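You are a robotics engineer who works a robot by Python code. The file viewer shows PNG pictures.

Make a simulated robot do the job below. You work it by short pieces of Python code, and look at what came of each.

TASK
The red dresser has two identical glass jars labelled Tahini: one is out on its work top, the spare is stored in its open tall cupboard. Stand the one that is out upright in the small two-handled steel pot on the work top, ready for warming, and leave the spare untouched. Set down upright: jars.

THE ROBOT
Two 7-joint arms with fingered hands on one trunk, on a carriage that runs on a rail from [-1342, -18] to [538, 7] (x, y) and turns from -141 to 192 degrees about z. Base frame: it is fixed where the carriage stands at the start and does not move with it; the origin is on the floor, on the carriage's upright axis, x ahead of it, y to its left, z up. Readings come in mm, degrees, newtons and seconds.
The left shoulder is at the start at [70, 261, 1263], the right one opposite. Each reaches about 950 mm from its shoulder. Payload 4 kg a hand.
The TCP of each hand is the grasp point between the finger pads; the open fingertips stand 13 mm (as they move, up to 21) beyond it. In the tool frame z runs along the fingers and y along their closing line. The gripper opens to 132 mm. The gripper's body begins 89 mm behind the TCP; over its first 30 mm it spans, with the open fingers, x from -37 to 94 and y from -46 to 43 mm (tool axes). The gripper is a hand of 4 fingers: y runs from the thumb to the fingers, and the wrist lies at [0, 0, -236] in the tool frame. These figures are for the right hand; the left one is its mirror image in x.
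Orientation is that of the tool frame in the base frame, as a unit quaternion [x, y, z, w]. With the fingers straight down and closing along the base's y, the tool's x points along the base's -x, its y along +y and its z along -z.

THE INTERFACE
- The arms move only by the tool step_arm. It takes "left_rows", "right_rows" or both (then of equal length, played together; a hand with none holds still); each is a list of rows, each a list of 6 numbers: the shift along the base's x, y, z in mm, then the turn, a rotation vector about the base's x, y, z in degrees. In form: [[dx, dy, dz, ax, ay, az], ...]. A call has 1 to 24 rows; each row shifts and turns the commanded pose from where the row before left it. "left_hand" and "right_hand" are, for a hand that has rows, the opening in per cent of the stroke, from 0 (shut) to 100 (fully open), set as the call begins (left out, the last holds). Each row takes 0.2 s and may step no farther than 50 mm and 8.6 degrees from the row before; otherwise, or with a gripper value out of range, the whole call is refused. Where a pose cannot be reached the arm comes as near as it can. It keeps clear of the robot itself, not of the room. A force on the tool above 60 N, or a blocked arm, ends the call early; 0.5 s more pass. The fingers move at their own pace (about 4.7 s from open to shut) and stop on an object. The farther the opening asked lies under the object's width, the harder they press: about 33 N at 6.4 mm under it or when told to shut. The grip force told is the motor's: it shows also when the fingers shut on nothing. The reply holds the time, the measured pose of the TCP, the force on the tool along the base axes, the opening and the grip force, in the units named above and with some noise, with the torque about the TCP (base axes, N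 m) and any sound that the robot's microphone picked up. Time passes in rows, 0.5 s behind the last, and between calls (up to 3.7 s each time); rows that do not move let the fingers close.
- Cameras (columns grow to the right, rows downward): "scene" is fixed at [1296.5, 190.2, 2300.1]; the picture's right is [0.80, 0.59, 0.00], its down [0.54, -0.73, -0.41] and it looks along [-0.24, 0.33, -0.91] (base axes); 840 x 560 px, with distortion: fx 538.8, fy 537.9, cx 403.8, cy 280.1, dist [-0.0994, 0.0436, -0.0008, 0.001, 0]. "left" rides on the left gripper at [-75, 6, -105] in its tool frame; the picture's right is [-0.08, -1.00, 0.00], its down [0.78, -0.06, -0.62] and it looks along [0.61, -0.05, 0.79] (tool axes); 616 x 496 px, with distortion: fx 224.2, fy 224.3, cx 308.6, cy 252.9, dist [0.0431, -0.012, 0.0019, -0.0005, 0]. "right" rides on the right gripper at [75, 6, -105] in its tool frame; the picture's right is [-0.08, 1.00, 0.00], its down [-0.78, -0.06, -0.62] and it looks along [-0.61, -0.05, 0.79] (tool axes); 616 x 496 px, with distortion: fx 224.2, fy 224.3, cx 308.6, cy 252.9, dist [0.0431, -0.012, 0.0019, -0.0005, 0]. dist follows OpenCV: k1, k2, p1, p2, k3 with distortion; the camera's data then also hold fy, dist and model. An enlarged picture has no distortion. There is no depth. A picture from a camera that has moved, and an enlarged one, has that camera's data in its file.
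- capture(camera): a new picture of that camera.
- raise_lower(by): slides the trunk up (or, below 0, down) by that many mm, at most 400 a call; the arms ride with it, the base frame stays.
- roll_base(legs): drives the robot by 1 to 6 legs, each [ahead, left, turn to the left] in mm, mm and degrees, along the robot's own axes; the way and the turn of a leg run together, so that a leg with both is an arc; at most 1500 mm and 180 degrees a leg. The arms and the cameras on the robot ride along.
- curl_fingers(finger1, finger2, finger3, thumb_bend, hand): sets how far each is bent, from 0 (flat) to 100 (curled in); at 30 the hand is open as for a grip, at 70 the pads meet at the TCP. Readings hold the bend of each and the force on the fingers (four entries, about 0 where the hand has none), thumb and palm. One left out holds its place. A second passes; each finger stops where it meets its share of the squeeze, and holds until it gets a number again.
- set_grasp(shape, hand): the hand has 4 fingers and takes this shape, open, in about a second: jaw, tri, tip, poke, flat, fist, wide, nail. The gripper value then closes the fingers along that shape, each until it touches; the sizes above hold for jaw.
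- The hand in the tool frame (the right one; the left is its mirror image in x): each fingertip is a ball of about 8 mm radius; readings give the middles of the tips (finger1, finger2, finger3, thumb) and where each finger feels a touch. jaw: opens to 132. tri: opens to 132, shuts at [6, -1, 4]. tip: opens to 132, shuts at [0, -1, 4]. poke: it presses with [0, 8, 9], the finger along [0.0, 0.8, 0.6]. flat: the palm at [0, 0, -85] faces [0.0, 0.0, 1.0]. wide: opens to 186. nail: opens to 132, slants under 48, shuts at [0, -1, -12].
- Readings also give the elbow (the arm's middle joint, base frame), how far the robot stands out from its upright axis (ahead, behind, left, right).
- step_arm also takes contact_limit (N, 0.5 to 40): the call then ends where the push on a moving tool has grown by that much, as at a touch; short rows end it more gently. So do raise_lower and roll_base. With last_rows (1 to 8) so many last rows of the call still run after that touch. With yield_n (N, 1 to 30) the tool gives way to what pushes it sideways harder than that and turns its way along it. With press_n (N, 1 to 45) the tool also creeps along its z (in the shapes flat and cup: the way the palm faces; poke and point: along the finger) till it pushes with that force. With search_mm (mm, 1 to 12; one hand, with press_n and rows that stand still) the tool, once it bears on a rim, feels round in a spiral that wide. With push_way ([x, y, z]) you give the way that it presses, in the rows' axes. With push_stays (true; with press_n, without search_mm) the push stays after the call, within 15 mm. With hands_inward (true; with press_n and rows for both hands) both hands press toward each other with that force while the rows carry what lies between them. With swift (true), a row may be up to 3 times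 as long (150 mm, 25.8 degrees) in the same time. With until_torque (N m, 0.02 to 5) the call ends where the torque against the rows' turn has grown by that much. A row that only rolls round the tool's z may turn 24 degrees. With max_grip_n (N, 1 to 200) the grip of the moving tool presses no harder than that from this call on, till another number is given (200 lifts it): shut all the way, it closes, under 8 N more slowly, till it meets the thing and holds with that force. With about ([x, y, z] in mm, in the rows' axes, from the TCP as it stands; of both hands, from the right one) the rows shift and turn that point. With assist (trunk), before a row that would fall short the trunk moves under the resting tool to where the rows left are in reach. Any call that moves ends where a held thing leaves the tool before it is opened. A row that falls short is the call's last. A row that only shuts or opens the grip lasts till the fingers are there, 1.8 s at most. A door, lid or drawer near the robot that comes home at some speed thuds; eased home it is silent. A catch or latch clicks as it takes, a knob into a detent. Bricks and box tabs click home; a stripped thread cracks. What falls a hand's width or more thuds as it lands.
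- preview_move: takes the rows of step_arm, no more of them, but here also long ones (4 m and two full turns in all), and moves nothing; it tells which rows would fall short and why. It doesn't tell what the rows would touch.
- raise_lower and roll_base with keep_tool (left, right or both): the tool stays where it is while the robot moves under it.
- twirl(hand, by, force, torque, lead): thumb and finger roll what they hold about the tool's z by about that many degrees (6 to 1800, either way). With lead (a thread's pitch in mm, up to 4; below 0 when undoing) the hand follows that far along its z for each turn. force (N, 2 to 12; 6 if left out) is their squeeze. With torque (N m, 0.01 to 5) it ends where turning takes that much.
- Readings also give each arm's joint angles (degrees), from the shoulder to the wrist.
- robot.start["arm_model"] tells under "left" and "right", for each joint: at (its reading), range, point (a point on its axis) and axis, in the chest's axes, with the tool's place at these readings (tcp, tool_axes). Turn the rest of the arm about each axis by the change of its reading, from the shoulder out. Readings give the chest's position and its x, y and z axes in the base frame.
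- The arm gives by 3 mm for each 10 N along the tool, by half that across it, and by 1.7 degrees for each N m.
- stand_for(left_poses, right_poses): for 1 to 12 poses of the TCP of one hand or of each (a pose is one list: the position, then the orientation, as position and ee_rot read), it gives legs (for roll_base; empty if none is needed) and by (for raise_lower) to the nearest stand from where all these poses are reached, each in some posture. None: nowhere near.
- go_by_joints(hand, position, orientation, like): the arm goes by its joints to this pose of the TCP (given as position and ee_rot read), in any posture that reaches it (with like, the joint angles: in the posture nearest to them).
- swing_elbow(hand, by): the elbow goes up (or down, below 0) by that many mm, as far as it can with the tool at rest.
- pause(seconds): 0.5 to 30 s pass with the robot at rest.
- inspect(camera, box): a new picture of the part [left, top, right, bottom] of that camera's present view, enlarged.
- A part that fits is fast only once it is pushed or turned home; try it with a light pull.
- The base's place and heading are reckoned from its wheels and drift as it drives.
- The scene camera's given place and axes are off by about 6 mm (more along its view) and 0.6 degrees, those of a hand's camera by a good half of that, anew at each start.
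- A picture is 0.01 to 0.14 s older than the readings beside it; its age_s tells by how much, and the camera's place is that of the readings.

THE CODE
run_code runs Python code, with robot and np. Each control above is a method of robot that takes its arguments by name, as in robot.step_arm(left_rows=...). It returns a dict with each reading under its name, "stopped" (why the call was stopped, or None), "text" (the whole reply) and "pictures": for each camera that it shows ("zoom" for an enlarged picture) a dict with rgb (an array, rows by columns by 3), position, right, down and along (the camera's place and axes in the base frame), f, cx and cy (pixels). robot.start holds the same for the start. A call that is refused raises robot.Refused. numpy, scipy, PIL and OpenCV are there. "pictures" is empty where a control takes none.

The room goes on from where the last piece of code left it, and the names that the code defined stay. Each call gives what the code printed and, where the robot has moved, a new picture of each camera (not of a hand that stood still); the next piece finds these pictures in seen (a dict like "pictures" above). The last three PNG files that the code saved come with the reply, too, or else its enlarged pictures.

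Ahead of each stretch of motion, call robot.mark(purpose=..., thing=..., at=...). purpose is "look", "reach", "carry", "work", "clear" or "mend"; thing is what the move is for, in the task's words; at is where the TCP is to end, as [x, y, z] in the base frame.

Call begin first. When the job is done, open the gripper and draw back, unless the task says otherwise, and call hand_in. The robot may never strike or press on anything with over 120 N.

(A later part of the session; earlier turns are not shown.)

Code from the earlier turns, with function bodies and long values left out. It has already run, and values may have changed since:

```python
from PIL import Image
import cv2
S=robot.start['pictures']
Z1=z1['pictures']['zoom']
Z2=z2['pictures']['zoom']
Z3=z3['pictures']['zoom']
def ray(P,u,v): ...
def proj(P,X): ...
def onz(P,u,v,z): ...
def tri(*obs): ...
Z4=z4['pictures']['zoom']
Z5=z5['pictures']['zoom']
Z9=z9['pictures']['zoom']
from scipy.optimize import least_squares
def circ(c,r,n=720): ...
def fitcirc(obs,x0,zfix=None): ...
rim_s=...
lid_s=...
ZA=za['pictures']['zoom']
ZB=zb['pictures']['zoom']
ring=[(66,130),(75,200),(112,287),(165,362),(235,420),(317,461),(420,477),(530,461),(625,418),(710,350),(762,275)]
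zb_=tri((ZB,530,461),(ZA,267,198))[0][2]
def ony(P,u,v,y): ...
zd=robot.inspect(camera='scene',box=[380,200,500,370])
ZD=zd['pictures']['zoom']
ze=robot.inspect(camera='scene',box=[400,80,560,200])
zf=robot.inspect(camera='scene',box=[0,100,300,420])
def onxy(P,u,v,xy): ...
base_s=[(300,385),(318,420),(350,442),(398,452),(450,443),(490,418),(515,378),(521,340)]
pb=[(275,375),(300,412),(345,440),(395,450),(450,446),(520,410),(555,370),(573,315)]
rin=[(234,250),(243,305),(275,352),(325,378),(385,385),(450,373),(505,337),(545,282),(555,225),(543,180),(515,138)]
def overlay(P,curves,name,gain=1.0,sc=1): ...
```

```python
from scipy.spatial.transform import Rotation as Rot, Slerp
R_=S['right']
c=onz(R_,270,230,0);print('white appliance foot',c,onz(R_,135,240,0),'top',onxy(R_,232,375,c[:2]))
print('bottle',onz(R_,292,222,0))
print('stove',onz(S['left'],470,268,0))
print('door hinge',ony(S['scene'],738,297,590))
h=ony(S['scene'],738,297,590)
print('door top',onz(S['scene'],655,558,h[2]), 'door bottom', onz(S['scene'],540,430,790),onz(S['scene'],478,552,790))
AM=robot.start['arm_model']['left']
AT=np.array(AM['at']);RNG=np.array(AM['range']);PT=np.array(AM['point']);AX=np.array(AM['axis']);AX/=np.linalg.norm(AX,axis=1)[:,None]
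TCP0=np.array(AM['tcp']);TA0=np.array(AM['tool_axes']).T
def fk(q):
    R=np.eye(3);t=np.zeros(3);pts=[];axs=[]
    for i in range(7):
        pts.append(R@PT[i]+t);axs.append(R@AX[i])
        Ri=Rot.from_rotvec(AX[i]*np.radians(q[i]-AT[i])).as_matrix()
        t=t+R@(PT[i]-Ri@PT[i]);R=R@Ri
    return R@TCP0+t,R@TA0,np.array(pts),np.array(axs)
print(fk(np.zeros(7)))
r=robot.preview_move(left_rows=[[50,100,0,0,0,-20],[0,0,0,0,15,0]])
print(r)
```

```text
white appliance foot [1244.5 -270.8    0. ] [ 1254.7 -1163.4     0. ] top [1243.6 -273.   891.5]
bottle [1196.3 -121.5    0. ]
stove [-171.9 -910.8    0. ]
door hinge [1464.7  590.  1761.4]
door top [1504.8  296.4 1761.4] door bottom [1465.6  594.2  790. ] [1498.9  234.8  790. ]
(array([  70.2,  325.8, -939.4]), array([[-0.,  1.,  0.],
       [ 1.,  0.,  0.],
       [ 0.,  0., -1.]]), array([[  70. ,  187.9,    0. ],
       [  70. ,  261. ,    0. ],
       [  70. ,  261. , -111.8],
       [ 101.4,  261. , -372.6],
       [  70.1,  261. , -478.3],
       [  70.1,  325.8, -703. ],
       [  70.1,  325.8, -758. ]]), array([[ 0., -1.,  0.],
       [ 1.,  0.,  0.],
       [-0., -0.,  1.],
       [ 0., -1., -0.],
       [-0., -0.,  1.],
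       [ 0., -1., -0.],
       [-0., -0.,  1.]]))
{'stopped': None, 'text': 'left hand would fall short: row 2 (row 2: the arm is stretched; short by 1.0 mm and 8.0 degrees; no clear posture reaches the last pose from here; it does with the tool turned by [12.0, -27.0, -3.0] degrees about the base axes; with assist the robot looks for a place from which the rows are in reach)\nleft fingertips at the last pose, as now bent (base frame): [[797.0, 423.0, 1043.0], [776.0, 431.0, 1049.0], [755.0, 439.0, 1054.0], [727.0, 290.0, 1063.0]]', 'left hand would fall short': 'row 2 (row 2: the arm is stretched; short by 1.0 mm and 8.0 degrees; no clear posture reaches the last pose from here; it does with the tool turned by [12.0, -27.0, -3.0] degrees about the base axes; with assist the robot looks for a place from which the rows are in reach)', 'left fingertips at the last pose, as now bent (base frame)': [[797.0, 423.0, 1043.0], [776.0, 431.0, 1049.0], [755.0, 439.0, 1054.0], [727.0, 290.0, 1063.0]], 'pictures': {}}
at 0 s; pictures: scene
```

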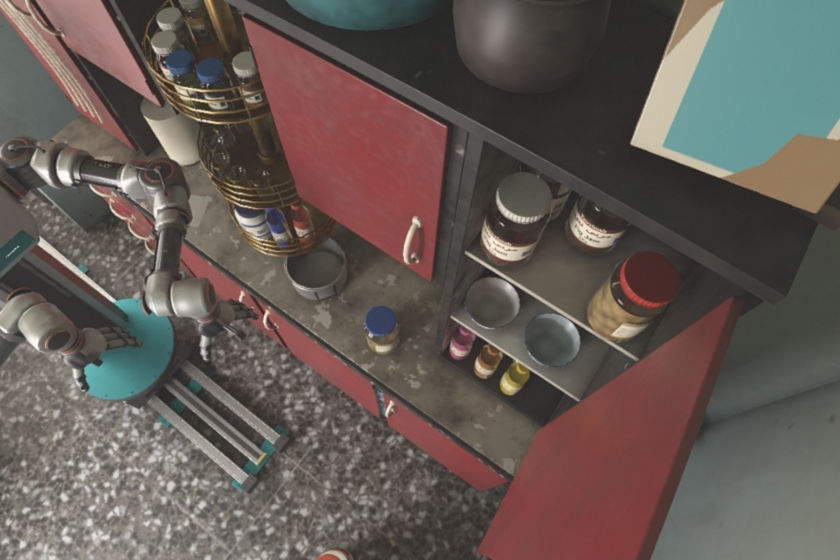

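```python
def Rz(a): return Rot.from_euler('z',a,degrees=True).as_matrix()
RD=np.array([[-1,0,0],[0,1,0],[0,0,-1.]])
def toolR(yaw,tilt,roll=0):
    # camera side points to heading yaw; tilt>0 leans the wrist toward the camera side
    return Rz(yaw)@Rot.from_euler('y',tilt,degrees=True).as_matrix()@Rot.from_euler('x',roll,degrees=True).as_matrix()@RD
def wfk(q,st):
    p,R,pts,axs=fk(q);H=Rz(st[3]);c=np.array(st[:3])
    return H@p+c,H@R,pts@H.T+c,axs@H.T
def swivel(pts):
    s,e,w=pts[1],pts[3],pts[5];n=(w-s)/np.linalg.norm(w-s)
    d=np.array([0,0,-1.]);d=d-n*(d@n);d/=np.linalg.norm(d);l=np.cross(n,d)
    return np.degrees(np.arctan2((e-s)@l,(e-s)@d))
def ik(p,R,st,sw,q0):
    def res(q):
        P,Q,pts,_=wfk(q,st)
        r=[P-p,Rot.from_matrix(Q@R.T).as_rotvec()*300]
        r.append([swivel(pts)-sw] if sw is not None else 0.01*(q-q0))
        return np.concatenate(r)
    s=least_squares(res,np.clip(q0,RNG[:,0]+.1,RNG[:,1]-.1),bounds=(RNG[:,0],RNG[:,1]),max_nfev=60)
    return s.x,np.linalg.norm(s.fun[:6])
RC=np.array([480,695.]);RR=174
def dbox(X,lo,hi):
    d=np.maximum(np.maximum(np.array(lo)-X,X-np.array(hi)),0);return np.linalg.norm(d,axis=1)
def dist(X):
    dr=np.linalg.norm(X[:,:2]-RC,axis=1)-RR;dz=np.maximum(865-X[:,2],0)
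    return {'rack':np.where(dz>0,np.hypot(np.maximum(dr,0),dz),dr),'upper':dbox(X,(680,580,1262),(1100,950,1800)),'tall':dbox(X,(1097,598,769),(1500,950,1800)),
     'handle':dbox(X,(1025,545,1330),(1070,590,1480)),'top':dbox(X,(-900,420,0),(1500,950,770)),'upperL':dbox(X,(-900,565,1262),(280,950,1800))}
def spheres(q,st):
    P,R,pts,axs=wfk(q,st);out=[]
    def cap(n,a,b,r,k=6):
        for t in np.linspace(0,1,k): out.append((n,a+(b-a)*t,r))
    A=pts[4]-axs[4]*224.7
    cap('sh',pts[1],pts[2],70,2);cap('ua',pts[2],pts[3],60);cap('el',pts[3],pts[3],78,1);cap('fa',pts[4],A,52);cap('wr',A,pts[5],62,3);cap('fl',pts[5],P-R[:,2]*100,48)
    for sy in(-1,1):
        for x in ((-23,0,23) if sy>0 else (0,)):
            cap('fi',P+R@[x,sy*72,5],P+R@[x,sy*70,-60],13,3)
    cap('cam',P+R@[-75,6,-105],P+R@[-75,6,-105],30,1)
    return out
def clear(q,st):
    sp=spheres(q,st);X=np.array([s[1] for s in sp]);r=np.array([s[2] for s in sp]);D=dist(X);res={}
    for k,d in D.items():
        for (n,_,_),v in zip(sp,d-r):
            if n not in res or v<res[n][0]: res[n]=(round(v),k)
    return res
st0=(0,0.6,1262.9,0)
print(swivel(wfk(AT,st0)[2]),clear(AT,st0))
JAR=np.array([950,553.]);TGT=np.array([681,592.])
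for st in [(440,6,1463,0),(440,6,1363,0),(440,6,1263,0),(500,6,1463,20)]:
  for yaw,tilt in [(-30,15),(-45,25),(-50,45),(-55,65)]:
    for sw in (0,30):
        line=[]
        for xy,z in[(JAR,885),(TGT,990),(TGT,888)]:
            q,e=ik(np.array([*xy,z]),toolR(yaw,tilt),st,sw,np.array([50,30,-10,60,30,-80,130.]))
            c=clear(q,st);m=min([(v[0],k,v[1]) for k,v in c.items() if k!='fi'])
            line.append(f"e{e:.0f} {np.round(q).astype(int).tolist()} {m} f{c['fi'][0]}")
        print(st,yaw,tilt,sw,'\n    '+'\n    '.join(line))
```

```text
80.16792234697803 {'sh': (176, 'upperL'), 'ua': (44, 'rack'), 'el': (26, 'rack'), 'fa': (95, 'rack'), 'wr': (251, 'rack'), 'fl': (265, 'rack'), 'fi': (226, 'rack'), 'cam': (296, 'upper')}
(440, 6, 1463, 0) -30 15 0 
    e0 [28, 15, 8, 55, -2, -96, 44] (59, 'wr', 'tall') f66
    e5 [6, 0, 46, 109, -21, -115, 5] (-11, 'wr', 'upper') f31
    e0 [0, 1, 42, 97, -14, -101, 16] (30, 'fl', 'rack') f32
(440, 6, 1463, 0) -30 15 30 
    e0 [25, 28, -16, 61, 24, -95, 59] (59, 'wr', 'tall') f66
    e7 [-22, 27, 24, 118, 23, -115, 50] (-11, 'wr', 'upper') f31
    e0 [-15, 17, 23, 102, 10, -103, 40] (30, 'fl', 'rack') f32
(440, 6, 1463, 0) -45 25 0 
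    e0 [29, 13, 4, 49, -11, -94, 35] (77, 'wr', 'tall') f58
    e0 [0, 1, 36, 110, -26, -112, -1] (20, 'wr', 'upper') f26
    e0 [-2, -1, 36, 95, -24, -96, 7] (44, 'fl', 'rack') f26
(440, 6, 1463, 0) -45 25 30 
    e0 [28, 26, -22, 56, 16, -97, 48] (77, 'wr', 'tall') f58
    e14 [-15, 16, 22, 115, -3, -115, 23] (27, 'wr', 'upper') f21
    e0 [-15, 16, 16, 100, -2, -102, 30] (44, 'fl', 'rack') f26
(440, 6, 1463, 0) -50 45 0 
    e0 [40, 13, -25, 24, -5, -92, 45] (94, 'fl', 'tall') f59
    e0 [-3, -1, 27, 102, -45, -105, 2] (70, 'fl', 'rack') f18
    e0 [-3, -1, 27, 85, -43, -93, 15] (70, 'fl', 'rack') f18
(440, 6, 1463, 0) -50 45 30 
    e0 [40, 20, -48, 32, 18, -95, 52] (94, 'fl', 'tall') f59
    e6 [-11, 12, 14, 105, -29, -115, 17] (67, 'fl', 'rack') f15
    e0 [-12, 17, 4, 90, -18, -106, 34] (63, 'el', 'rack') f18
(440, 6, 1463, 0) -55 65 0 
    e23 [53, 12, -140, 21, 90, -88, 62] (77, 'cam', 'top') f77
    e35 [20, 66, -74, 109, 42, -115, 89] (-110, 'el', 'rack') f7
    e0 [-3, -1, 21, 71, -62, -92, 26] (64, 'cam', 'top') f11
(440, 6, 1463, 0) -55 65 30 
    e23 [53, 12, -140, 21, 90, -88, 62] (77, 'cam', 'top') f77
    e23 [29, 66, -85, 110, 47, -115, 93] (-97, 'el', 'rack') f10
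    e0 [-8, 17, -6, 75, -33, -109, 39] (64, 'cam', 'top') f11
(440, 6, 1363, 0) -30 15 0 
    e0 [28, 15, 11, 71, -4, -112, 41] (59, 'wr', 'tall') f66
    e18 [-35, 46, 32, 132, 50, -115, 70] (-78, 'fa', 'rack') f32
    e5 [6, 0, 46, 109, -21, -115, 6] (29, 'fl', 'rack') f31
(440, 6, 1363, 0) -30 15 30 
    e0 [24, 31, -10, 78, 26, -112, 61] (54, 'el', 'rack') f66
    e11 [143, 132, -147, 132, 53, -115, 72] (-85, 'fa', 'rack') f28
    e7 [-21, 26, 24, 118, 22, -115, 49] (1, 'fa', 'rack') f31
(440, 6, 1363, 0) -45 25 0 
    e0 [29, 13, 8, 67, -15, -111, 28] (77, 'wr', 'tall') f58
    e23 [-37, 51, 23, 133, 43, -115, 62] (-99, 'el', 'rack') f20
    e0 [0, 1, 36, 110, -26, -112, -1] (44, 'fl', 'rack') f26
(440, 6, 1363, 0) -45 25 30 
    e0 [26, 29, -16, 74, 16, -114, 47] (75, 'el', 'rack') f58
    e13 [-38, 55, 22, 133, 46, -115, 66] (-114, 'el', 'rack') f23
    e13 [-15, 17, 21, 115, -2, -115, 25] (40, 'fl', 'rack') f21
(440, 6, 1363, 0) -50 45 0 
    e0 [33, 10, 0, 51, -30, -109, 28] (94, 'fl', 'tall') f59
    e26 [-30, 74, -4, 131, 49, -115, 81] (-181, 'el', 'rack') f13
    e0 [-3, -1, 27, 102, -45, -105, 3] (70, 'fl', 'rack') f18
(440, 6, 1363, 0) -50 45 30 
    e4 [33, 23, -27, 57, 1, -115, 43] (92, 'fl', 'tall') f56
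    e17 [-27, 76, -8, 131, 51, -115, 84] (-183, 'el', 'rack') f15
    e6 [-11, 12, 14, 105, -28, -115, 18] (68, 'fl', 'rack') f15
(440, 6, 1363, 0) -55 65 0 
    e0 [38, 8, -10, 30, -39, -107, 35] (61, 'cam', 'top') f63
    e26 [73, 76, -124, 127, 62, -115, 99] (-95, 'el', 'rack') f13
    e36 [19, 65, -73, 108, 42, -115, 88] (-111, 'el', 'rack') f7
(440, 6, 1363, 0) -55 65 30 
    e0 [39, 18, -42, 38, -4, -114, 44] (61, 'cam', 'top') f63
    e19 [77, 74, -128, 127, 63, -115, 101] (-87, 'el', 'rack') f13
    e24 [28, 66, -84, 109, 46, -115, 93] (-98, 'el', 'rack') f10
(440, 6, 1263, 0) -30 15 0 
    e20 [29, 46, -21, 90, 47, -115, 73] (-4, 'el', 'rack') f61
    e16 [128, 121, -125, 139, 74, -115, 81] (-120, 'el', 'rack') f32
    e19 [-35, 45, 31, 131, 49, -115, 70] (-76, 'fa', 'rack') f32
(440, 6, 1263, 0) -30 15 30 
    e9 [30, 49, -25, 92, 51, -115, 77] (-12, 'el', 'rack') f64
    e10 [127, 119, -124, 139, 75, -115, 82] (-126, 'el', 'rack') f32
    e12 [143, 133, -147, 132, 53, -115, 71] (-84, 'fa', 'rack') f28
(440, 6, 1263, 0) -45 25 0 
    e25 [35, 49, -36, 89, 46, -115, 64] (4, 'el', 'rack') f48
    e19 [121, 114, -128, 141, 68, -115, 74] (-146, 'el', 'rack') f22
    e24 [-37, 51, 22, 133, 42, -115, 62] (-97, 'el', 'rack') f20
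(440, 6, 1263, 0) -45 25 30 
    e13 [38, 51, -41, 91, 51, -115, 68] (-1, 'el', 'rack') f53
    e12 [119, 113, -126, 141, 70, -115, 75] (-152, 'el', 'rack') f24
    e13 [-38, 55, 22, 133, 46, -115, 66] (-113, 'el', 'rack') f23
(440, 6, 1263, 0) -50 45 0 
    e33 [55, 49, -73, 80, 54, -115, 68] (54, 'el', 'rack') f42
    e22 [78, 97, -102, 141, 69, -115, 86] (-196, 'el', 'rack') f15
    e26 [-30, 73, -4, 131, 48, -115, 81] (-180, 'el', 'rack') f13
(440, 6, 1263, 0) -50 45 30 
    e20 [59, 50, -79, 82, 59, -115, 72] (54, 'el', 'rack') f50
    e15 [66, 96, -91, 141, 70, -115, 87] (-194, 'el', 'rack') f16
    e17 [-27, 76, -9, 131, 51, -115, 84] (-183, 'el', 'rack') f15
(440, 6, 1263, 0) -55 65 0 
    e0 [35, 7, 2, 52, -56, -115, 16] (61, 'cam', 'top') f63
    e24 [-50, 107, 9, 139, 74, -115, 100] (-99, 'el', 'rack') f12
    e26 [72, 75, -123, 126, 61, -115, 99] (-95, 'el', 'rack') f13
(440, 6, 1263, 0) -55 65 30 
    e10 [34, 8, -2, 52, -53, -115, 17] (57, 'cam', 'top') f59
    e18 [-51, 108, 10, 139, 75, -115, 101] (-92, 'el', 'rack') f12
    e19 [76, 74, -127, 127, 63, -115, 101] (-87, 'el', 'rack') f13
(500, 6, 1463, 20) -30 15 0 
    e0 [37, 5, -15, 45, 3, -92, 48] (59, 'wr', 'tall') f66
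    e6 [8, -3, 23, 106, -23, -115, 8] (-10, 'wr', 'upper') f31
    e0 [2, 2, 17, 94, -13, -102, 21] (30, 'fl', 'rack') f32
(500, 6, 1463, 20) -30 15 30 
    e0 [39, 15, -41, 51, 28, -91, 60] (59, 'wr', 'tall') f66
    e7 [-5, 35, -5, 116, 26, -115, 56] (-21, 'fa', 'rack') f32
    e0 [-5, 22, -3, 99, 11, -104, 44] (29, 'fa', 'rack') f32
(500, 6, 1463, 20) -45 25 0 
    e0 [39, 2, -21, 38, -4, -91, 39] (77, 'wr', 'tall') f58
    e0 [3, 2, 12, 107, -25, -114, 4] (20, 'wr', 'upper') f26
    e0 [0, 1, 12, 93, -24, -98, 11] (44, 'fl', 'rack') f26
(500, 6, 1463, 20) -45 25 30 
    e0 [41, 12, -47, 45, 21, -92, 49] (77, 'wr', 'tall') f58
    e16 [-5, 35, -13, 115, 14, -115, 43] (-16, 'el', 'rack') f21
    e0 [-4, 22, -10, 97, 0, -104, 34] (44, 'el', 'rack') f26
(500, 6, 1463, 20) -50 45 0 
    e7 [59, -1, -136, 21, 90, -80, 58] (99, 'fl', 'tall') f63
    e0 [1, 1, 3, 98, -45, -108, 6] (70, 'fl', 'rack') f18
    e0 [0, 1, 3, 82, -42, -96, 18] (70, 'fl', 'rack') f18
(500, 6, 1463, 20) -50 45 30 
    e7 [59, -1, -136, 21, 90, -80, 58] (99, 'fl', 'tall') f63
    e24 [19, 54, -59, 112, 30, -115, 71] (-133, 'el', 'rack') f12
    e0 [0, 21, -22, 87, -15, -108, 37] (44, 'el', 'rack') f18
(500, 6, 1463, 20) -55 65 0 
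    e42 [55, -5, -147, 20, 85, -88, 60] (90, 'cam', 'top') f89
    e0 [-1, 0, -2, 87, -63, -103, 11] (87, 'fl', 'rack') f11
    e0 [1, 1, -3, 66, -59, -95, 28] (64, 'cam', 'top') f11
(500, 6, 1463, 20) -55 65 30 
    e42 [55, -5, -147, 21, 85, -88, 61] (90, 'cam', 'top') f89
    e4 [-1, 14, -18, 89, -46, -115, 21] (84, 'el', 'rack') f8
    e0 [4, 18, -32, 71, -29, -111, 41] (56, 'el', 'rack') f11
at 0 s; pictures: none, as the robot has not moved
```

```python
def dist(X):
    dr=np.linalg.norm(X[:,:2]-RC,axis=1)-RR;dz=np.maximum(865-X[:,2],0)
    return {'rack':np.where(dz>0,np.hypot(np.maximum(dr,0),dz),dr),'upper':dbox(X,(680,596,1262),(1100,950,1800)),'door':dbox(X,(700,577,1298),(1080,950,1800)),'tall':dbox(X,(1097,598,769),(1500,950,1800)),
     'handle':dbox(X,(1025,545,1330),(1070,590,1480)),'top':dbox(X,(-900,420,0),(1500,950,770)),'upperL':dbox(X,(-900,565,1262),(280,950,1800))}
for st in [(390,6,1460,0),(420,6,1460,0)]:
  for yaw,tilt in [(-35,25),(-40,25),(-40,30)]:
    for sw in (-15,5,25):
        line=[]
        for xy,z,yw in[(JAR,885,-55),(TGT,985,yaw),(TGT,888,yaw)]:
            q,e=ik(np.array([*xy,z]),toolR(yw,tilt),st,sw,np.array([20,10,10,70,0,-90,30.]))
            c=clear(q,st);m=min([(v[0],k,v[1]) for k,v in c.items() if k!='fi'])
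            line.append(f"e{e:.0f} {np.round(q).astype(int).tolist()} {m} f{c['fi'][0]} el{c['el'][0]}")
        print(st,yaw,tilt,sw,'\n    '+'\n    '.join(line))
zg=robot.inspect(camera='scene',box=[135,265,270,370]);ZG=zg['pictures']['zoom']
zh=robot.inspect(camera='scene',box=[0,285,150,400]);ZH=zh['pictures']['zoom']
```

```text
(390, 6, 1460, 0) -35 25 -15 
    e0 [39, 10, 9, 34, -21, -84, 26] (93, 'wr', 'tall') f63 el176
    e0 [14, -2, 42, 98, -37, -110, 2] (26, 'wr', 'upper') f38 el176
    e0 [11, -3, 43, 85, -34, -97, 11] (46, 'fl', 'rack') f38 el178
(390, 6, 1460, 0) -35 25 5 
    e0 [37, 16, -10, 39, -2, -88, 32] (93, 'wr', 'tall') f63 el144
    e4 [7, 4, 33, 100, -26, -115, 12] (28, 'wr', 'upper') f37 el134
    e0 [2, 7, 27, 88, -17, -104, 24] (46, 'fl', 'rack') f38 el116
(390, 6, 1460, 0) -35 25 25 
    e0 [36, 23, -28, 43, 15, -89, 39] (93, 'wr', 'tall') f63 el113
    e15 [3, 7, 29, 101, -21, -115, 17] (34, 'wr', 'upper') f34 el115
    e0 [-6, 19, 14, 92, 1, -107, 40] (46, 'fl', 'rack') f38 el50
(390, 6, 1460, 0) -40 25 -15 
    e0 [39, 10, 9, 34, -21, -84, 26] (93, 'wr', 'tall') f63 el176
    e0 [13, -3, 42, 100, -37, -108, -2] (31, 'wr', 'upper') f32 el181
    e0 [10, -4, 43, 86, -34, -95, 6] (45, 'fl', 'rack') f32 el183
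(390, 6, 1460, 0) -40 25 5 
    e0 [37, 16, -10, 39, -2, -88, 32] (93, 'wr', 'tall') f63 el144
    e3 [4, 6, 31, 102, -24, -115, 10] (32, 'wr', 'upper') f31 el126
    e0 [1, 6, 27, 89, -18, -102, 20] (45, 'fl', 'rack') f32 el121
(390, 6, 1460, 0) -40 25 25 
    e0 [36, 23, -28, 43, 15, -89, 39] (93, 'wr', 'tall') f63 el113
    e14 [0, 10, 26, 104, -16, -115, 17] (38, 'wr', 'upper') f28 el101
    e0 [-7, 18, 14, 93, -1, -106, 35] (45, 'fl', 'rack') f32 el55
(390, 6, 1460, 0) -40 30 -15 
    e0 [41, 11, 1, 27, -19, -84, 31] (98, 'fl', 'tall') f63 el178
    e0 [13, -3, 40, 97, -42, -107, -1] (46, 'wr', 'upper') f32 el185
    e0 [10, -4, 41, 83, -39, -94, 9] (53, 'fl', 'rack') f32 el184
(390, 6, 1460, 0) -40 30 5 
    e0 [40, 16, -18, 32, -1, -87, 36] (98, 'fl', 'tall') f63 el156
    e2 [4, 6, 28, 100, -28, -115, 11] (47, 'wr', 'upper') f31 el126
    e0 [1, 7, 25, 86, -22, -103, 22] (53, 'fl', 'rack') f32 el121
(390, 6, 1460, 0) -40 30 25 
    e0 [40, 21, -35, 37, 16, -89, 41] (98, 'fl', 'tall') f63 el131
    e12 [1, 9, 25, 101, -23, -115, 16] (49, 'fl', 'rack') f27 el108
    e0 [-5, 18, 11, 90, -5, -107, 37] (53, 'fl', 'rack') f32 el54
(420, 6, 1460, 0) -35 25 -15 
    e0 [33, 7, 17, 46, -27, -88, 21] (93, 'wr', 'tall') f63 el190
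    e0 [12, -3, 45, 102, -38, -109, -1] (26, 'wr', 'upper') f38 el190
    e0 [9, -5, 46, 89, -35, -96, 8] (46, 'fl', 'rack') f38 el192
(420, 6, 1460, 0) -35 25 5 
    e0 [29, 15, -2, 50, -8, -92, 29] (93, 'wr', 'tall') f63 el146
    e4 [4, 3, 35, 104, -26, -115, 10] (28, 'wr', 'upper') f37 el142
    e0 [-1, 5, 30, 92, -18, -103, 21] (46, 'fl', 'rack') f38 el129
(420, 6, 1460, 0) -35 25 25 
    e0 [29, 23, -20, 54, 10, -94, 38] (93, 'wr', 'tall') f63 el104
    e14 [-1, 6, 31, 105, -20, -115, 16] (34, 'wr', 'upper') f33 el121
    e0 [-9, 16, 17, 95, -1, -107, 37] (46, 'fl', 'rack') f38 el62
(420, 6, 1460, 0) -40 25 -15 
    e0 [33, 7, 17, 46, -27, -88, 21] (93, 'wr', 'tall') f63 el190
    e0 [11, -4, 45, 104, -38, -107, -6] (31, 'wr', 'upper') f32 el195
    e0 [8, -6, 46, 90, -35, -94, 3] (45, 'fl', 'rack') f32 el198
(420, 6, 1460, 0) -40 25 5 
    e0 [29, 15, -2, 50, -8, -92, 29] (93, 'wr', 'tall') f63 el146
    e2 [1, 4, 33, 106, -23, -115, 8] (32, 'wr', 'upper') f31 el133
    e0 [-2, 4, 30, 93, -19, -101, 17] (45, 'fl', 'rack') f32 el135
(420, 6, 1460, 0) -40 25 25 
    e0 [29, 23, -20, 54, 10, -94, 38] (93, 'wr', 'tall') f63 el104
    e13 [-4, 9, 28, 108, -16, -115, 16] (38, 'wr', 'upper') f28 el106
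    e0 [-10, 16, 17, 97, -3, -105, 33] (45, 'fl', 'rack') f32 el67
(420, 6, 1460, 0) -40 30 -15 
    e0 [34, 7, 14, 41, -31, -87, 24] (98, 'fl', 'tall') f63 el195
    e0 [11, -5, 43, 101, -43, -106, -4] (46, 'wr', 'upper') f32 el198
    e0 [8, -6, 44, 87, -40, -93, 6] (53, 'fl', 'rack') f32 el199
(420, 6, 1460, 0) -40 30 5 
    e0 [31, 14, -6, 45, -11, -92, 31] (98, 'fl', 'tall') f63 el156
    e1 [1, 5, 30, 104, -27, -115, 10] (46, 'wr', 'upper') f31 el132
    e0 [-2, 4, 28, 90, -24, -102, 19] (53, 'fl', 'rack') f32 el134
(420, 6, 1460, 0) -40 30 25 
    e0 [31, 22, -24, 49, 8, -94, 40] (98, 'fl', 'tall') f63 el118
    e11 [-3, 8, 26, 105, -22, -115, 15] (49, 'fl', 'rack') f27 el113
    e0 [-9, 16, 14, 94, -7, -106, 34] (53, 'fl', 'rack') f32 el65
at 0 s; pictures: 019_zoom.png, 020_zoom.png
```

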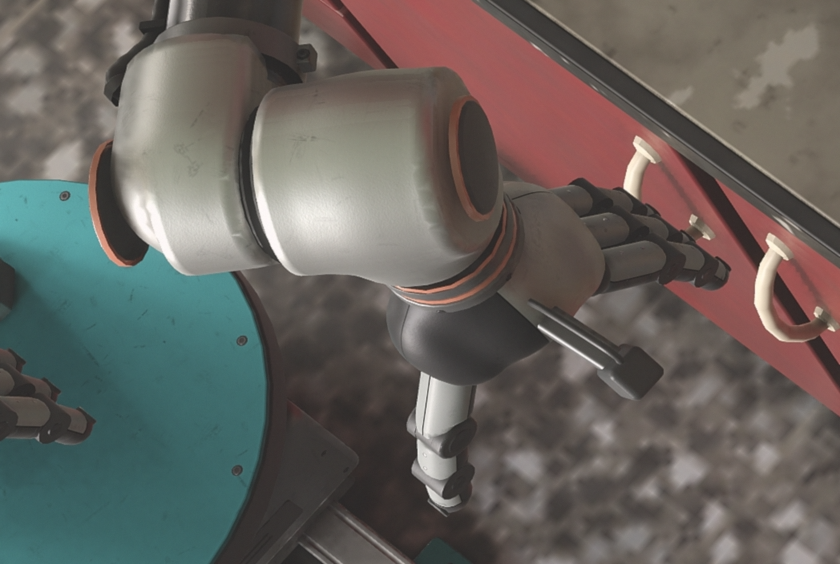

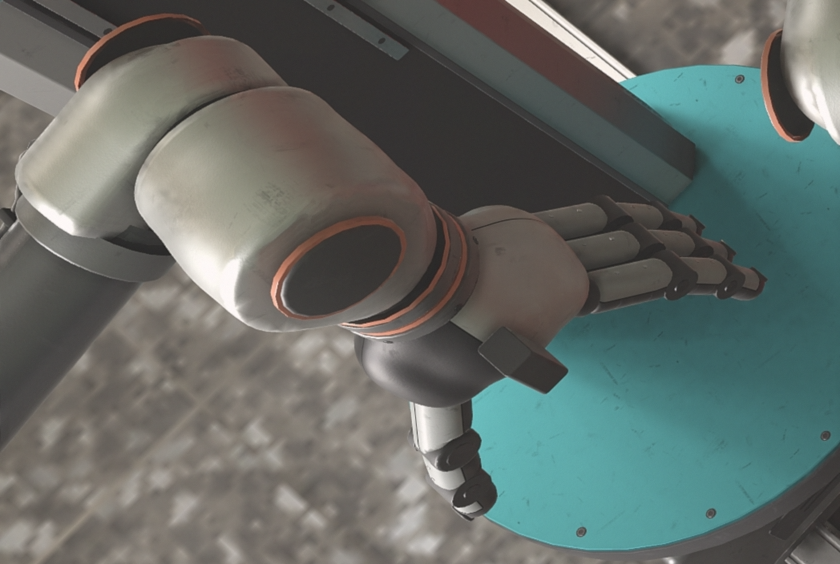

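```python
def state(r):
    c=r['chest position'];a=r['chest axes'];return (c[0],c[1],c[2],np.degrees(np.arctan2(a[0][1],a[0][0])))
def show(r,full=False):
    global LAST
    LAST=r
    if full: print(r['text'])
    else:
        print('stopped',r['stopped'],'t',r['time_s'])
        for k in ('left_position','left_ee_rot','left_ft_force','left_torque','left_finger_gap','left_grip_force','left_finger forces','left_fingertips','left_joint angles','left_elbow','chest position'): print(' ',k,r.get(k))
        for k in r:
            if k not in robot.start and not k.startswith('right'): print(' *',k,r[k])
    q=np.array(r['left_joint angles']);st=state(r)
    print('  swivel',round(swivel(wfk(q,st)[2])),clear(q,st))
robot.mark(purpose='reach',thing='Tahini jar on the work top',at=[953,549,885])
r=robot.raise_lower(by=200,keep_tool='left');show(r,True)
```

```text
time_s: 3.5
left_position: [702.8, 261.8, 1060.2]
left_ee_rot: [0.0, 1.0, 0.0, -0.001]
left_ft_force: [-0.1, 0.5, 0.9]
left_torque: [-0.02, 0.01, 0.02]
left_finger_gap: 131.6
left_grip_force: 0.0
left_shape: jaw
left_bend: [30.0, 30.0, 30.0, 30.0]
left_finger forces: [0.0, 0.0, 0.1, 0.1, 0.0, 0.1]
left_fingertips: [[-23.1, 73.9, 4.7], [0.5, 73.8, 4.8], [22.7, 74.5, 4.9], [-0.5, -75.6, 4.3]]
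left_joint angles: [71.9, 27.9, -85.6, 69.2, 76.5, -80.6, 132.0]
left_elbow: [397.0, 408.3, 1358.1]
right_position: [557.4, 33.1, 1328.0]
right_ee_rot: [0.0, 1.0, 0.0, 0.0]
right_ft_force: [-0.8, 0.4, 0.6]
right_torque: [-0.01, 0.01, -0.03]
right_finger_gap: 131.9
right_grip_force: 0.0
right_shape: jaw
right_bend: [30.0, 30.0, 30.0, 30.0]
right_finger forces: [0.0, 0.0, 0.1, 0.1, 0.0, 0.1]
right_fingertips: [[23.3, 73.8, 5.5], [0.6, 73.8, 5.0], [-22.8, 74.3, 4.6], [0.3, -74.8, 3.0]]
right_joint angles: [90.9, 7.4, -74.5, 93.7, 92.0, -105.5, -3.2]
right_elbow: [443.1, -279.4, 1477.2]
trunk travel left (down, up): [-940.0, 0.0]
robot x, y, heading: [-4.2, 2.4, -0.0]
stands out: [803.0, 1554.0, 481.0, 343.0]
chest position: [0.2, 0.1, 1461.3]
chest axes: [[1.0, 0.0, 0.0001], [0.0, 1.0, 0.0], [-0.0001, 0.0, 1.0]]
  swivel 83 {'sh': (182, 'upperL'), 'ua': (65, 'rack'), 'el': (47, 'rack'), 'fa': (108, 'rack'), 'wr': (251, 'rack'), 'fl': (265, 'rack'), 'fi': (225, 'rack'), 'cam': (306, 'door')}
at 3 s; pictures: scene, right
```

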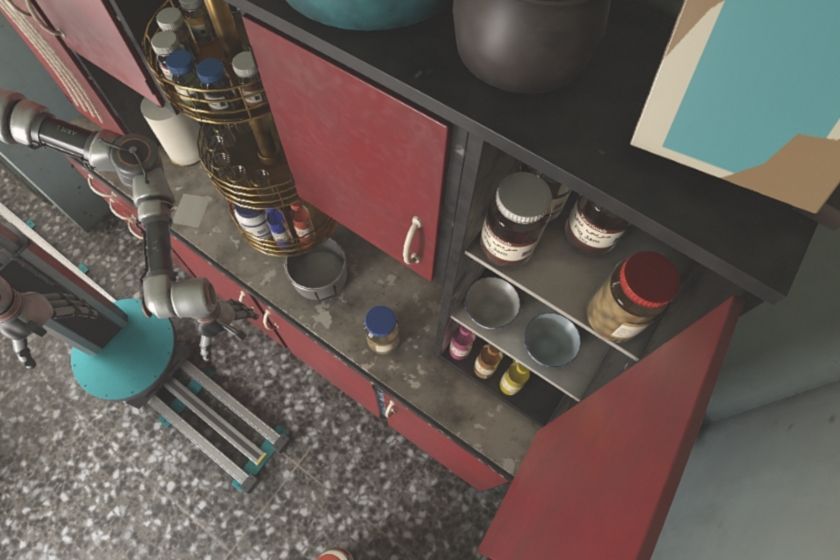

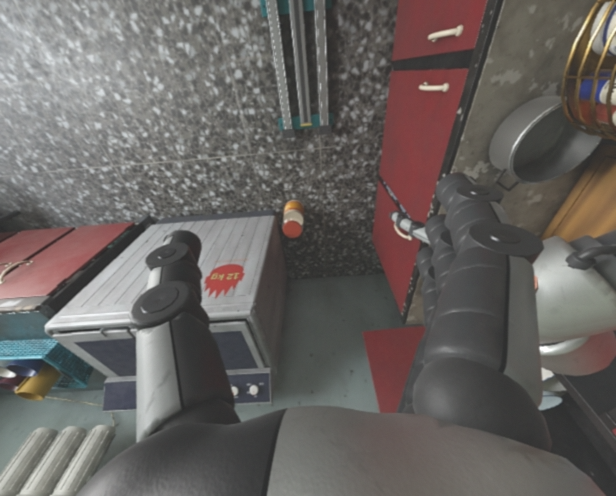

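```python
zi=robot.inspect(camera='right',box=[470,40,616,200]);ZI=zi['pictures']['zoom']
st=state(LAST);q=np.array(LAST['left_joint angles']);P,R,_,_=wfk(q,st)
for sw in (60,40,20,10,0,-10,-20):
    q,e=ik(P,R,st,sw,q);print(sw,round(e,1),q,wfk(q,st)[2][3])
```

```text
60 0.0 [ 61.   24.3 -64.   67.8  61.  -91.3 127.3] [ 384.1  388.5 1303.1]
40 0.0 [ 54.   18.1 -46.8  65.7  46.3 -98.9 120.8] [ 374.9  355.1 1266.1]
20 0.0 [  49.7   10.1  -30.7   62.5   30.1 -103.8  112.3] [ 369.7  310.8 1243. ]
10 0.0 [  48.7    5.8  -22.8   60.6   21.4 -105.1  107.5] [ 368.7  286.5 1237.6]
0 0.0 [  48.4    1.3  -14.7   58.5   12.2 -105.6  102.4] [ 369.   261.7 1236.5]
-10 0.0 [  48.8   -3.1   -6.2   56.2    2.7 -105.1   97.3] [ 370.4  237.3 1239.7]
-20 0.0 [  49.8   -7.5    2.8   53.9   -7.2 -103.8   92.4] [ 372.9  214.2 1246.8]
at 3 s; pictures: 023_zoom.png
```

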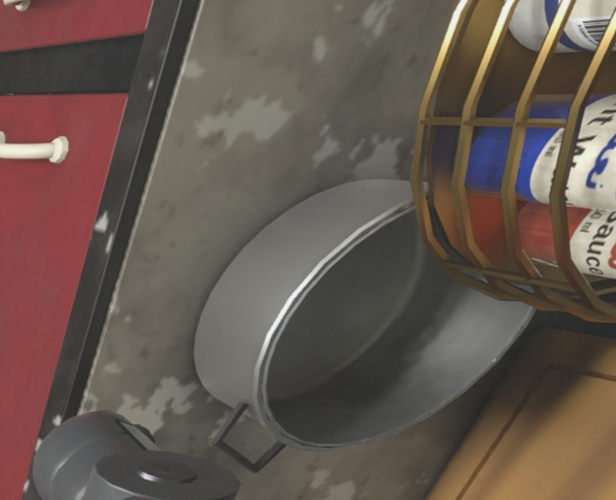

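```python
print('post A',tri((ZB,317,461),(ZI,422,121)))
print('post B',tri((ZB,530,461),(ZA,267,198),(ZI,440,258)))
print('handle',tri((Z2,415,457),(Z4,218,199),(Z5,402,398),(ZI,215,441)))
print('box foot',onz(ZI,430,498,769),onz(ZI,540,326,769))
stA=(410,6,1461.3,0)
qa=np.array(LAST['left_joint angles'])
RG=toolR(-45,25);G=np.array([953,550,885.]);PRE=G-RG[:,2]*50+np.array([0,0,65])
qb,e=ik(PRE,RG,stA,-15,np.array([33,7,17,46,-27,-88,21.]));print(PRE,qb,e)
for t in np.linspace(0,1,9):
    q=qa+(qb-qa)*t;P,R,pts,_=wfk(q,stA);c=clear(q,stA)
    print(round(t,2),P,pts[3],min([(v[0],k,v[1]) for k,v in c.items()]))
```

```text
post A (array([531.5, 536.9, 865.7]), [0.06489695338567916, 0.06489695338550362])
post B (array([612.9, 597.8, 867.1]), [2.1445017548286716, 3.6207351651873365, 2.7347432076143727])
handle (array([747.2, 515.1, 840.4]), [1.3313489799692877, 1.508766966210691, 1.6279303251143016, 1.2047026202794464])
box foot [855.6 809.7 769. ] [695.5 807.6 769. ]
[967.9 535.1 995.3] [  39.3    6.5   15.3   54.1  -27.4 -105.1   25. ] 5.007445497135684e-13
0.0 [1112.7  268.3 1058.6] [ 807.6  413.7 1356.8] (85, 'el', 'door')
0.12 [1152.1  265.7 1090.4] [ 807.4  398.6 1337.8] (100, 'el', 'door')
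0.25 [1179.6  281.9 1116.5] [ 804.9  384.6 1318.5] (114, 'el', 'door')
0.38 [1192.2  315.5 1131.3] [ 800.   371.7 1298.7] (127, 'el', 'door')
0.5 [1187.3  361.9 1130.6] [ 792.7  359.8 1278.5] (140, 'el', 'door')
0.62 [1162.6  414.5 1113.2] [ 782.9  348.7 1257.9] (99, 'fi', 'tall')
0.75 [1116.8  465.4 1081.1] [ 770.5  338.1 1236.9] (50, 'fi', 'tall')
0.88 [1050.9  507.4 1039.5] [ 755.5  327.7 1215.8] (15, 'fi', 'tall')
1.0 [967.9 535.1 995.3] [ 737.6  317.2 1194.9] (53, 'fi', 'tall')
at 3 s; pictures: none, as the robot has not moved
```

```python
def track(q,st,P1,R1,n=40,W=None):
    P0,R0,_,_=wfk(q,st);sl=Slerp([0,1],Rot.from_matrix([R0,R1]));q=q.copy();qs=[]
    for t in np.linspace(0,1,n+1)[1:]:
        Pt=P0+(P1-P0)*t;Rt=sl(t).as_matrix()
        for _ in range(3):
            P,R,pts,axs=wfk(q,st)
            J=np.vstack([np.cross(axs,P-pts).T/1000,axs.T])
            e=np.concatenate([(Pt-P)/1000,Rot.from_matrix(Rt@R.T).as_rotvec()])
            q+=np.degrees(np.linalg.pinv(J)@e)
        qs.append(q.copy())
    return qs
P,R,_,_=wfk(AT,st0)
print('pred',track(AT,st0,P-[0,0,198.4],R)[-1],'seen',qa)
P,R,_,_=wfk(qa,stA)
for sw0 in (10,0):
    q,e=ik(P,R,stA,sw0,np.array([48,1,-14,58,12,-105,102.]))
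    for Pn,Rn in [(PRE,RG),(G,RG),(G+[0,0,100],RG),(np.array([*TGT,985]),toolR(-40,25)),(np.array([*TGT,888]),toolR(-40,25))]:
        qs=track(q,stA,Pn,Rn,20);q=qs[-1]
        print(sw0,Pn,q,round(swivel(wfk(q,stA)[2])),min(min([(v[0],k,v[1]) for k,v in clear(x,stA).items()]) for x in qs))
```

```text
pred [ 72.   27.9 -85.5  69.4  76.5 -80.7 132. ] seen [ 71.9  27.9 -85.6  69.2  76.5 -80.6 132. ]
10 [967.9 535.1 995.3] [  37.5   32.4  -33.1   66.7   29.4 -110.2   54.8] 41 (53, 'fi', 'tall')
10 [953. 550. 885.] [ 37.2  27.6 -38.6  46.5  28.7 -91.5  52.3] 39 (53, 'fi', 'tall')
10 [953. 550. 985.] [  34.9   34.2  -32.2   68.2   29.8 -108.9   54.4] 43 (56, 'fi', 'tall')
10 [681. 592. 985.] [ -21.8   48.1    2.7  116.3   35.1 -111.4   65.8] 65 (-98, 'el', 'rack')
10 [681. 592. 888.] [-17.4  44.1  -7.8 101.5  28.7 -98.6  64.5] 66 (-89, 'el', 'rack')
0 [967.9 535.1 995.3] [  35.9   27.8  -24.7   64.6   20.1 -111.5   49.4] 31 (53, 'fi', 'tall')
0 [953. 550. 885.] [ 36.2  24.3 -29.9  44.4  20.5 -92.2  48.6] 29 (53, 'fi', 'tall')
0 [953. 550. 985.] [  33.3   29.4  -23.6   66.2   20.5 -110.4   48.9] 33 (56, 'fi', 'tall')
0 [681. 592. 985.] [ -17.5   36.4    8.4  114.2   22.8 -117.5   53.5] 49 (-49, 'el', 'rack')
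0 [681. 592. 888.] [ -15.9   33.9    0.7   99.5   18.5 -102.9   54. ] 51 (-40, 'el', 'rack')
at 3 s; pictures: none, as the robot has not moved
```

```python
def mc(q,st): return min([(v[0],k,v[1]) for k,v in clear(q,st).items()])
for bx in (400,430):
  stA=(bx,6,1461.3,0)
  for yw in (-45,-58):
    RG=toolR(yw,25);u=Rz(yw)[:,0];G=np.array([950,553,885.])+4*u;PRE=G+u*105+[0,0,105]
    for sw in (-35,-50):
        qb,e=ik(PRE,RG,stA,sw,np.array([33,7,17,46,-27,-88,21.]))
        path=[qa+(qb-qa)*t for t in np.linspace(0,1,13)]
        Ps=np.array([wfk(x,stA)[0] for x in path]);d=Ps[-1]-Ps[0];d/=np.linalg.norm(d)
        print(bx,yw,sw,'PRE',PRE,qb,round(e,1),min(mc(x,stA) for x in path),'bulge',round(np.linalg.norm(np.cross(Ps-Ps[0],d),axis=1).max()))
        q=qb
        for Pn,Rn in [(G,RG),(G+[0,0,100],RG),(np.array([*TGT,985]),toolR(-40,25)),(np.array([*TGT,888]),toolR(-40,25))]:
            qs=track(q,stA,Pn,Rn,10);q=qs[-1]
            print('     ',Pn,q,round(swivel(wfk(q,stA)[2])),wfk(q,stA)[2][3],min(mc(x,stA) for x in qs))
```

```text
400 -45 -35 PRE [1027.1  475.9  990. ] [ 54.2   2.4  18.7  27.  -34.4 -94.7  35.2] 0.0 (30, 'fi', 'tall') bulge 196
      [952.8 550.2 885. ] [ 44.2   8.5  21.   25.5 -31.5 -82.6  32.7] -32 [ 746.7  333.3 1218.8] (51, 'fi', 'tall')
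      [952.8 550.2 985. ] [  41.     4.7   23.8   50.8  -35.2 -100.3   21.5] -23 [ 734.9  310.  1200.9] (56, 'fi', 'tall')
      [681. 592. 985.] [   9.3   -0.8   39.   101.7  -33.3 -110.5    0.4] -10 [ 554.7  281.6 1097.4] (31, 'wr', 'upper')
      [681. 592. 888.] [  6.8  -1.9  39.6  88.2 -30.5 -96.4   8.6] -10 [ 538.2  274.5 1093.8] (32, 'fi', 'rack')
400 -45 -50 PRE [1027.1  475.9  990. ] [ 57.6  -0.6  39.3  23.8 -55.  -90.1  32.9] 0.0 (4, 'fi', 'tall') bulge 252
      [952.8 550.2 885. ] [ 47.8   5.8  41.6  22.  -52.1 -78.2  30.3] -47 [ 758.8  325.5 1231.2] (51, 'fi', 'tall')
      [952.8 550.2 985. ] [ 46.9  -1.4  43.2  47.9 -54.9 -92.8  15.7] -40 [ 758.   279.6 1223.2] (56, 'fi', 'tall')
      [681. 592. 985.] [ 22.4  -9.7  55.5  99.1 -49.4 -98.5 -13.2] -30 [ 627.9  229.7 1124.4] (31, 'wr', 'upper')
      [681. 592. 888.] [ 18.7  -9.6  57.4  85.6 -45.8 -86.4  -3.4] -30 [ 605.3  230.9 1114.6] (32, 'fi', 'rack')
400 -58 -35 PRE [1007.8  460.6  990. ] [ 45.9  -6.4  29.2  46.6 -48.7 -94.2  15.7] 0.0 (65, 'fi', 'tall') bulge 189
      [952.1 549.6 885. ] [ 39.9   2.9  31.9  36.4 -43.6 -79.6  16.2] -32 [ 728.9  302.6 1193.9] (64, 'fi', 'tall')
      [952.1 549.6 985. ] [ 40.   -1.3  32.9  56.9 -46.3 -93.7   4.5] -30 [ 730.   275.9 1192.7] (65, 'fi', 'tall')
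      [681. 592. 985.] [  17.3   -6.8   49.1   99.9  -43.8 -103.3   -8.7] -23 [ 600.5  246.4 1111.5] (31, 'wr', 'upper')
      [681. 592. 888.] [ 14.1  -7.2  50.6  86.5 -40.4 -90.4   0.6] -23 [ 580.1  244.5 1104.7] (32, 'fi', 'rack')
400 -58 -50 PRE [1007.8  460.6  990. ] [ 50.9 -11.1  47.3  44.7 -65.8 -87.3  12.3] 0.0 (46, 'fi', 'tall') bulge 255
      [952.1 549.6 885. ] [ 44.4  -0.5  50.2  34.2 -61.1 -74.1  13.2] -47 [ 745.4  288.1 1209.2] (64, 'fi', 'tall')
      [952.1 549.6 985. ] [ 46.5  -6.8  50.6  54.9 -62.9 -85.6  -0.3] -46 [ 754.2  247.1 1219.1] (65, 'fi', 'tall')
      [681. 592. 985.] [ 29.7 -12.8  64.7  98.2 -56.5 -91.5 -18.5] -41 [ 665.1  212.  1147.1] (31, 'wr', 'upper')
      [681. 592. 888.] [ 25.4 -12.1  66.9  84.6 -52.8 -80.5  -8.4] -40 [ 639.8  217.3 1131.9] (32, 'fi', 'rack')
430 -45 -35 PRE [1027.1  475.9  990. ] [ 48.2  -2.7  29.2  41.7 -45.2 -97.6  27.6] 0.0 (38, 'fi', 'tall') bulge 196
      [952.8 550.2 885. ] [ 38.5   3.5  32.5  39.4 -41.  -85.3  25.4] -31 [ 751.6  306.3 1187.5] (51, 'fi', 'tall')
      [952.8 550.2 985. ] [ 38.7  -0.2  33.1  58.9 -44.3 -99.6  14.6] -29 [ 753.8  282.9 1187.2] (56, 'fi', 'tall')
      [681. 592. 985.] [  11.7   -5.8   47.4  104.5  -39.2 -105.9   -8.1] -17 [ 596.2  252.1 1100.3] (31, 'wr', 'upper')
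      [681. 592. 888.] [  8.7  -6.8  48.6  91.  -36.1 -92.2   0.8] -17 [ 577.2  246.  1096.1] (32, 'fi', 'rack')
430 -45 -50 PRE [1027.1  475.9  990. ] [ 53.   -6.9  47.7  39.5 -63.2 -91.3  24.3] 0.0 (18, 'fi', 'tall') bulge 260
      [952.8 550.2 885. ] [ 43.5  -0.2  51.   37.  -58.9 -79.5  21.9] -47 [ 770.7  290.  1204.4] (51, 'fi', 'tall')
      [952.8 550.2 985. ] [ 45.6  -5.9  50.9  56.7 -61.6 -91.1   9.3] -45 [ 780.4  252.6 1214.4] (56, 'fi', 'tall')
      [681. 592. 985.] [ 25.1 -12.6  63.3 102.5 -52.5 -93.9 -20. ] -36 [ 669.8  213.1 1132.6] (31, 'wr', 'upper')
      [681. 592. 888.] [ 21.  -12.5  65.5  89.  -48.9 -82.2 -10. ] -35 [ 645.   214.3 1120.7] (32, 'fi', 'rack')
430 -58 -35 PRE [1007.8  460.6  990. ] [ 41.3  -9.3  31.   56.7 -50.9 -95.9  10.9] 0.0 (71, 'fi', 'tall') bulge 174
      [952.1 549.6 885. ] [ 34.8  -0.3  34.8  47.6 -44.8 -81.9  11.1] -31 [ 734.   283.2 1170.1] (64, 'fi', 'tall')
      [952.1 549.6 985. ] [ 36.3  -3.6  34.9  65.1 -47.5 -94.9   0.4] -30 [ 741.5  261.5 1175.9] (65, 'fi', 'tall')
      [681. 592. 985.] [  15.3   -8.1   51.8  103.8  -43.3 -102.7  -11.9] -22 [ 617.3  238.9 1107.4] (31, 'wr', 'upper')
      [681. 592. 888.] [ 12.1  -8.8  53.3  90.3 -39.9 -89.5  -2.5] -22 [ 596.5  234.8 1101.5] (32, 'fi', 'rack')
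430 -58 -50 PRE [1007.8  460.6  990. ] [ 47.1 -14.8  48.2  55.1 -66.6 -88.    6.9] 0.0 (56, 'fi', 'tall') bulge 243
      [952.1 549.6 885. ] [ 40.4  -4.5  52.   45.6 -60.7 -75.3   7.1] -46 [ 756.5  262.5 1189.3] (64, 'fi', 'tall')
      [952.1 549.6 985. ] [ 43.4  -9.5  51.7  63.3 -62.8 -86.1  -5. ] -46 [ 769.6  229.8 1204.9] (65, 'fi', 'tall')
      [681. 592. 985.] [ 27.9 -13.5  66.5 102.2 -54.8 -91.4 -21.9] -39 [ 683.7  208.1 1141. ] (31, 'wr', 'upper')
      [681. 592. 888.] [ 23.5 -13.2  68.8  88.7 -51.2 -80.1 -11.7] -39 [ 657.9  210.5 1127.1] (32, 'fi', 'rack')
at 3 s; pictures: none, as the robot has not moved
```

```python
stA=(420,6,1461.3,0)
P,R,_,_=wfk(qa,stA)
for sw0 in (15,0):
  q0,e=ik(P,R,stA,sw0,np.array([48,1,-14,58,12,-105,102.]))
  for yw in (-50,-58):
    RG=toolR(yw,25);u=Rz(yw)[:,0];G=np.array([950,553,885.])+4*u;PRE=G+u*105+[0,0,105]
    qb,e=ik(PRE,RG,stA,-30,np.array([33,7,17,46,-27,-88,21.]))
    path=[q0+(qb-q0)*t for t in np.linspace(0,1,13)]
    Ps=np.array([wfk(x,stA)[0] for x in path]);d=Ps[-1]-Ps[0];d/=np.linalg.norm(d)
    print(sw0,yw,qb,min(mc(x,stA) for x in path),'bulge',round(np.linalg.norm(np.cross(Ps-Ps[0],d),axis=1).max()))
r=robot.swing_elbow(hand='left',by=-121);show(r)
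```

```text
15 -50 [ 45.8  -2.7  23.6  44.9 -41.2 -98.4  24.3] (61, 'fi', 'tall') bulge 49
15 -58 [ 41.2  -6.4  25.   54.3 -45.  -97.7  14.1] (76, 'fi', 'tall') bulge 48
0 -50 [ 45.8  -2.7  23.6  44.9 -41.2 -98.4  24.3] (61, 'fi', 'tall') bulge 28
0 -58 [ 41.2  -6.4  25.   54.3 -45.  -97.7  14.1] (76, 'fi', 'tall') bulge 29
stopped None t 5.1
  left_position [701.8, 262.8, 1059.2]
  left_ee_rot [-0.001, 1.0, -0.003, -0.002]
  left_ft_force [-0.5, 1.0, 0.3]
  left_torque [-0.02, -0.02, 0.01]
  left_finger_gap 131.7
  left_grip_force 0.0
  left_finger forces [0.1, 0.0, 0.0, 0.0, 0.0, 0.0]
  left_fingertips [[-23.1, 73.9, 4.7], [0.5, 73.8, 4.8], [22.7, 74.5, 4.9], [-0.5, -75.6, 4.3]]
  left_joint angles [48.9, 7.6, -25.8, 61.4, 25.1, -104.5, 109.3]
  left_elbow [366.6, 296.6, 1241.8]
  chest position [-1.5, -1.2, 1463.8]
  swivel 14 {'sh': (220, 'upperL'), 'ua': (181, 'rack'), 'el': (163, 'rack'), 'fa': (197, 'rack'), 'wr': (250, 'rack'), 'fl': (264, 'rack'), 'fi': (225, 'rack'), 'cam': (306, 'door')}
at 5 s; pictures: scene
```

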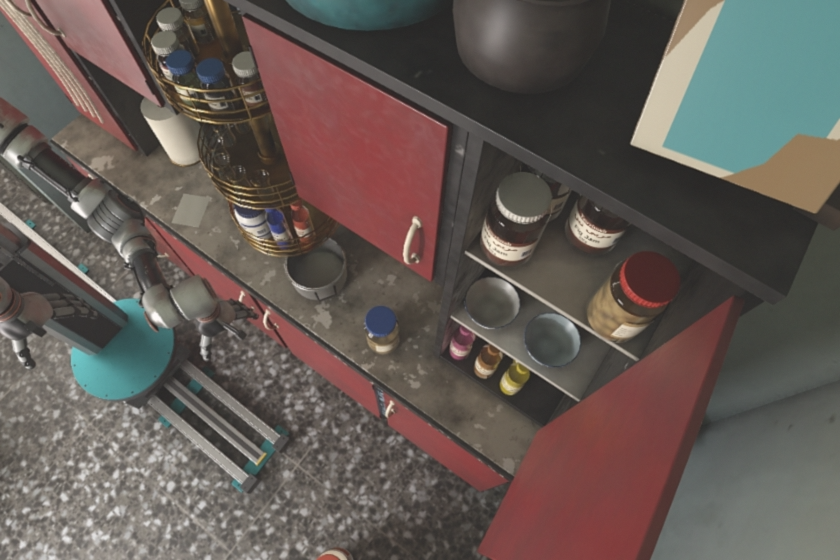

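```python
L0=robot.capture(camera='left')['pictures']['left']
r=robot.roll_base(legs=[[420,5.6,0]]);show(r);print(r['robot x, y, heading'],r['chest axes'])
```

```text
stopped None t 8.2
  left_position [1129.7, 263.3, 1058.7]
  left_ee_rot [0.001, 1.0, 0.001, -0.001]
  left_ft_force [-0.2, -0.8, -0.5]
  left_torque [0.0, -0.01, 0.0]
  left_finger_gap 131.7
  left_grip_force 0.2
  left_finger forces [0.0, 0.0, 0.1, 0.1, 0.1, 0.0]
  left_fingertips [[-23.1, 73.9, 4.7], [0.5, 73.8, 4.8], [22.7, 74.5, 4.9], [-0.5, -75.6, 4.3]]
  left_joint angles [49.0, 7.6, -26.2, 61.4, 25.1, -104.5, 109.4]
  left_elbow [795.6, 301.2, 1245.3]
  chest position [427.3, 5.3, 1463.5]
  swivel 14 {'sh': (183, 'rack'), 'ua': (193, 'rack'), 'el': (205, 'door'), 'fa': (253, 'handle'), 'wr': (228, 'handle'), 'fl': (242, 'handle'), 'fi': (249, 'tall'), 'cam': (299, 'tall')}
[423.1, 6.8, -0.5] [[1.0, -0.0049, -0.0012], [0.0049, 1.0, 0.0002], [0.0012, -0.0002, 1.0]]
at 8 s; pictures: scene, right, left
```

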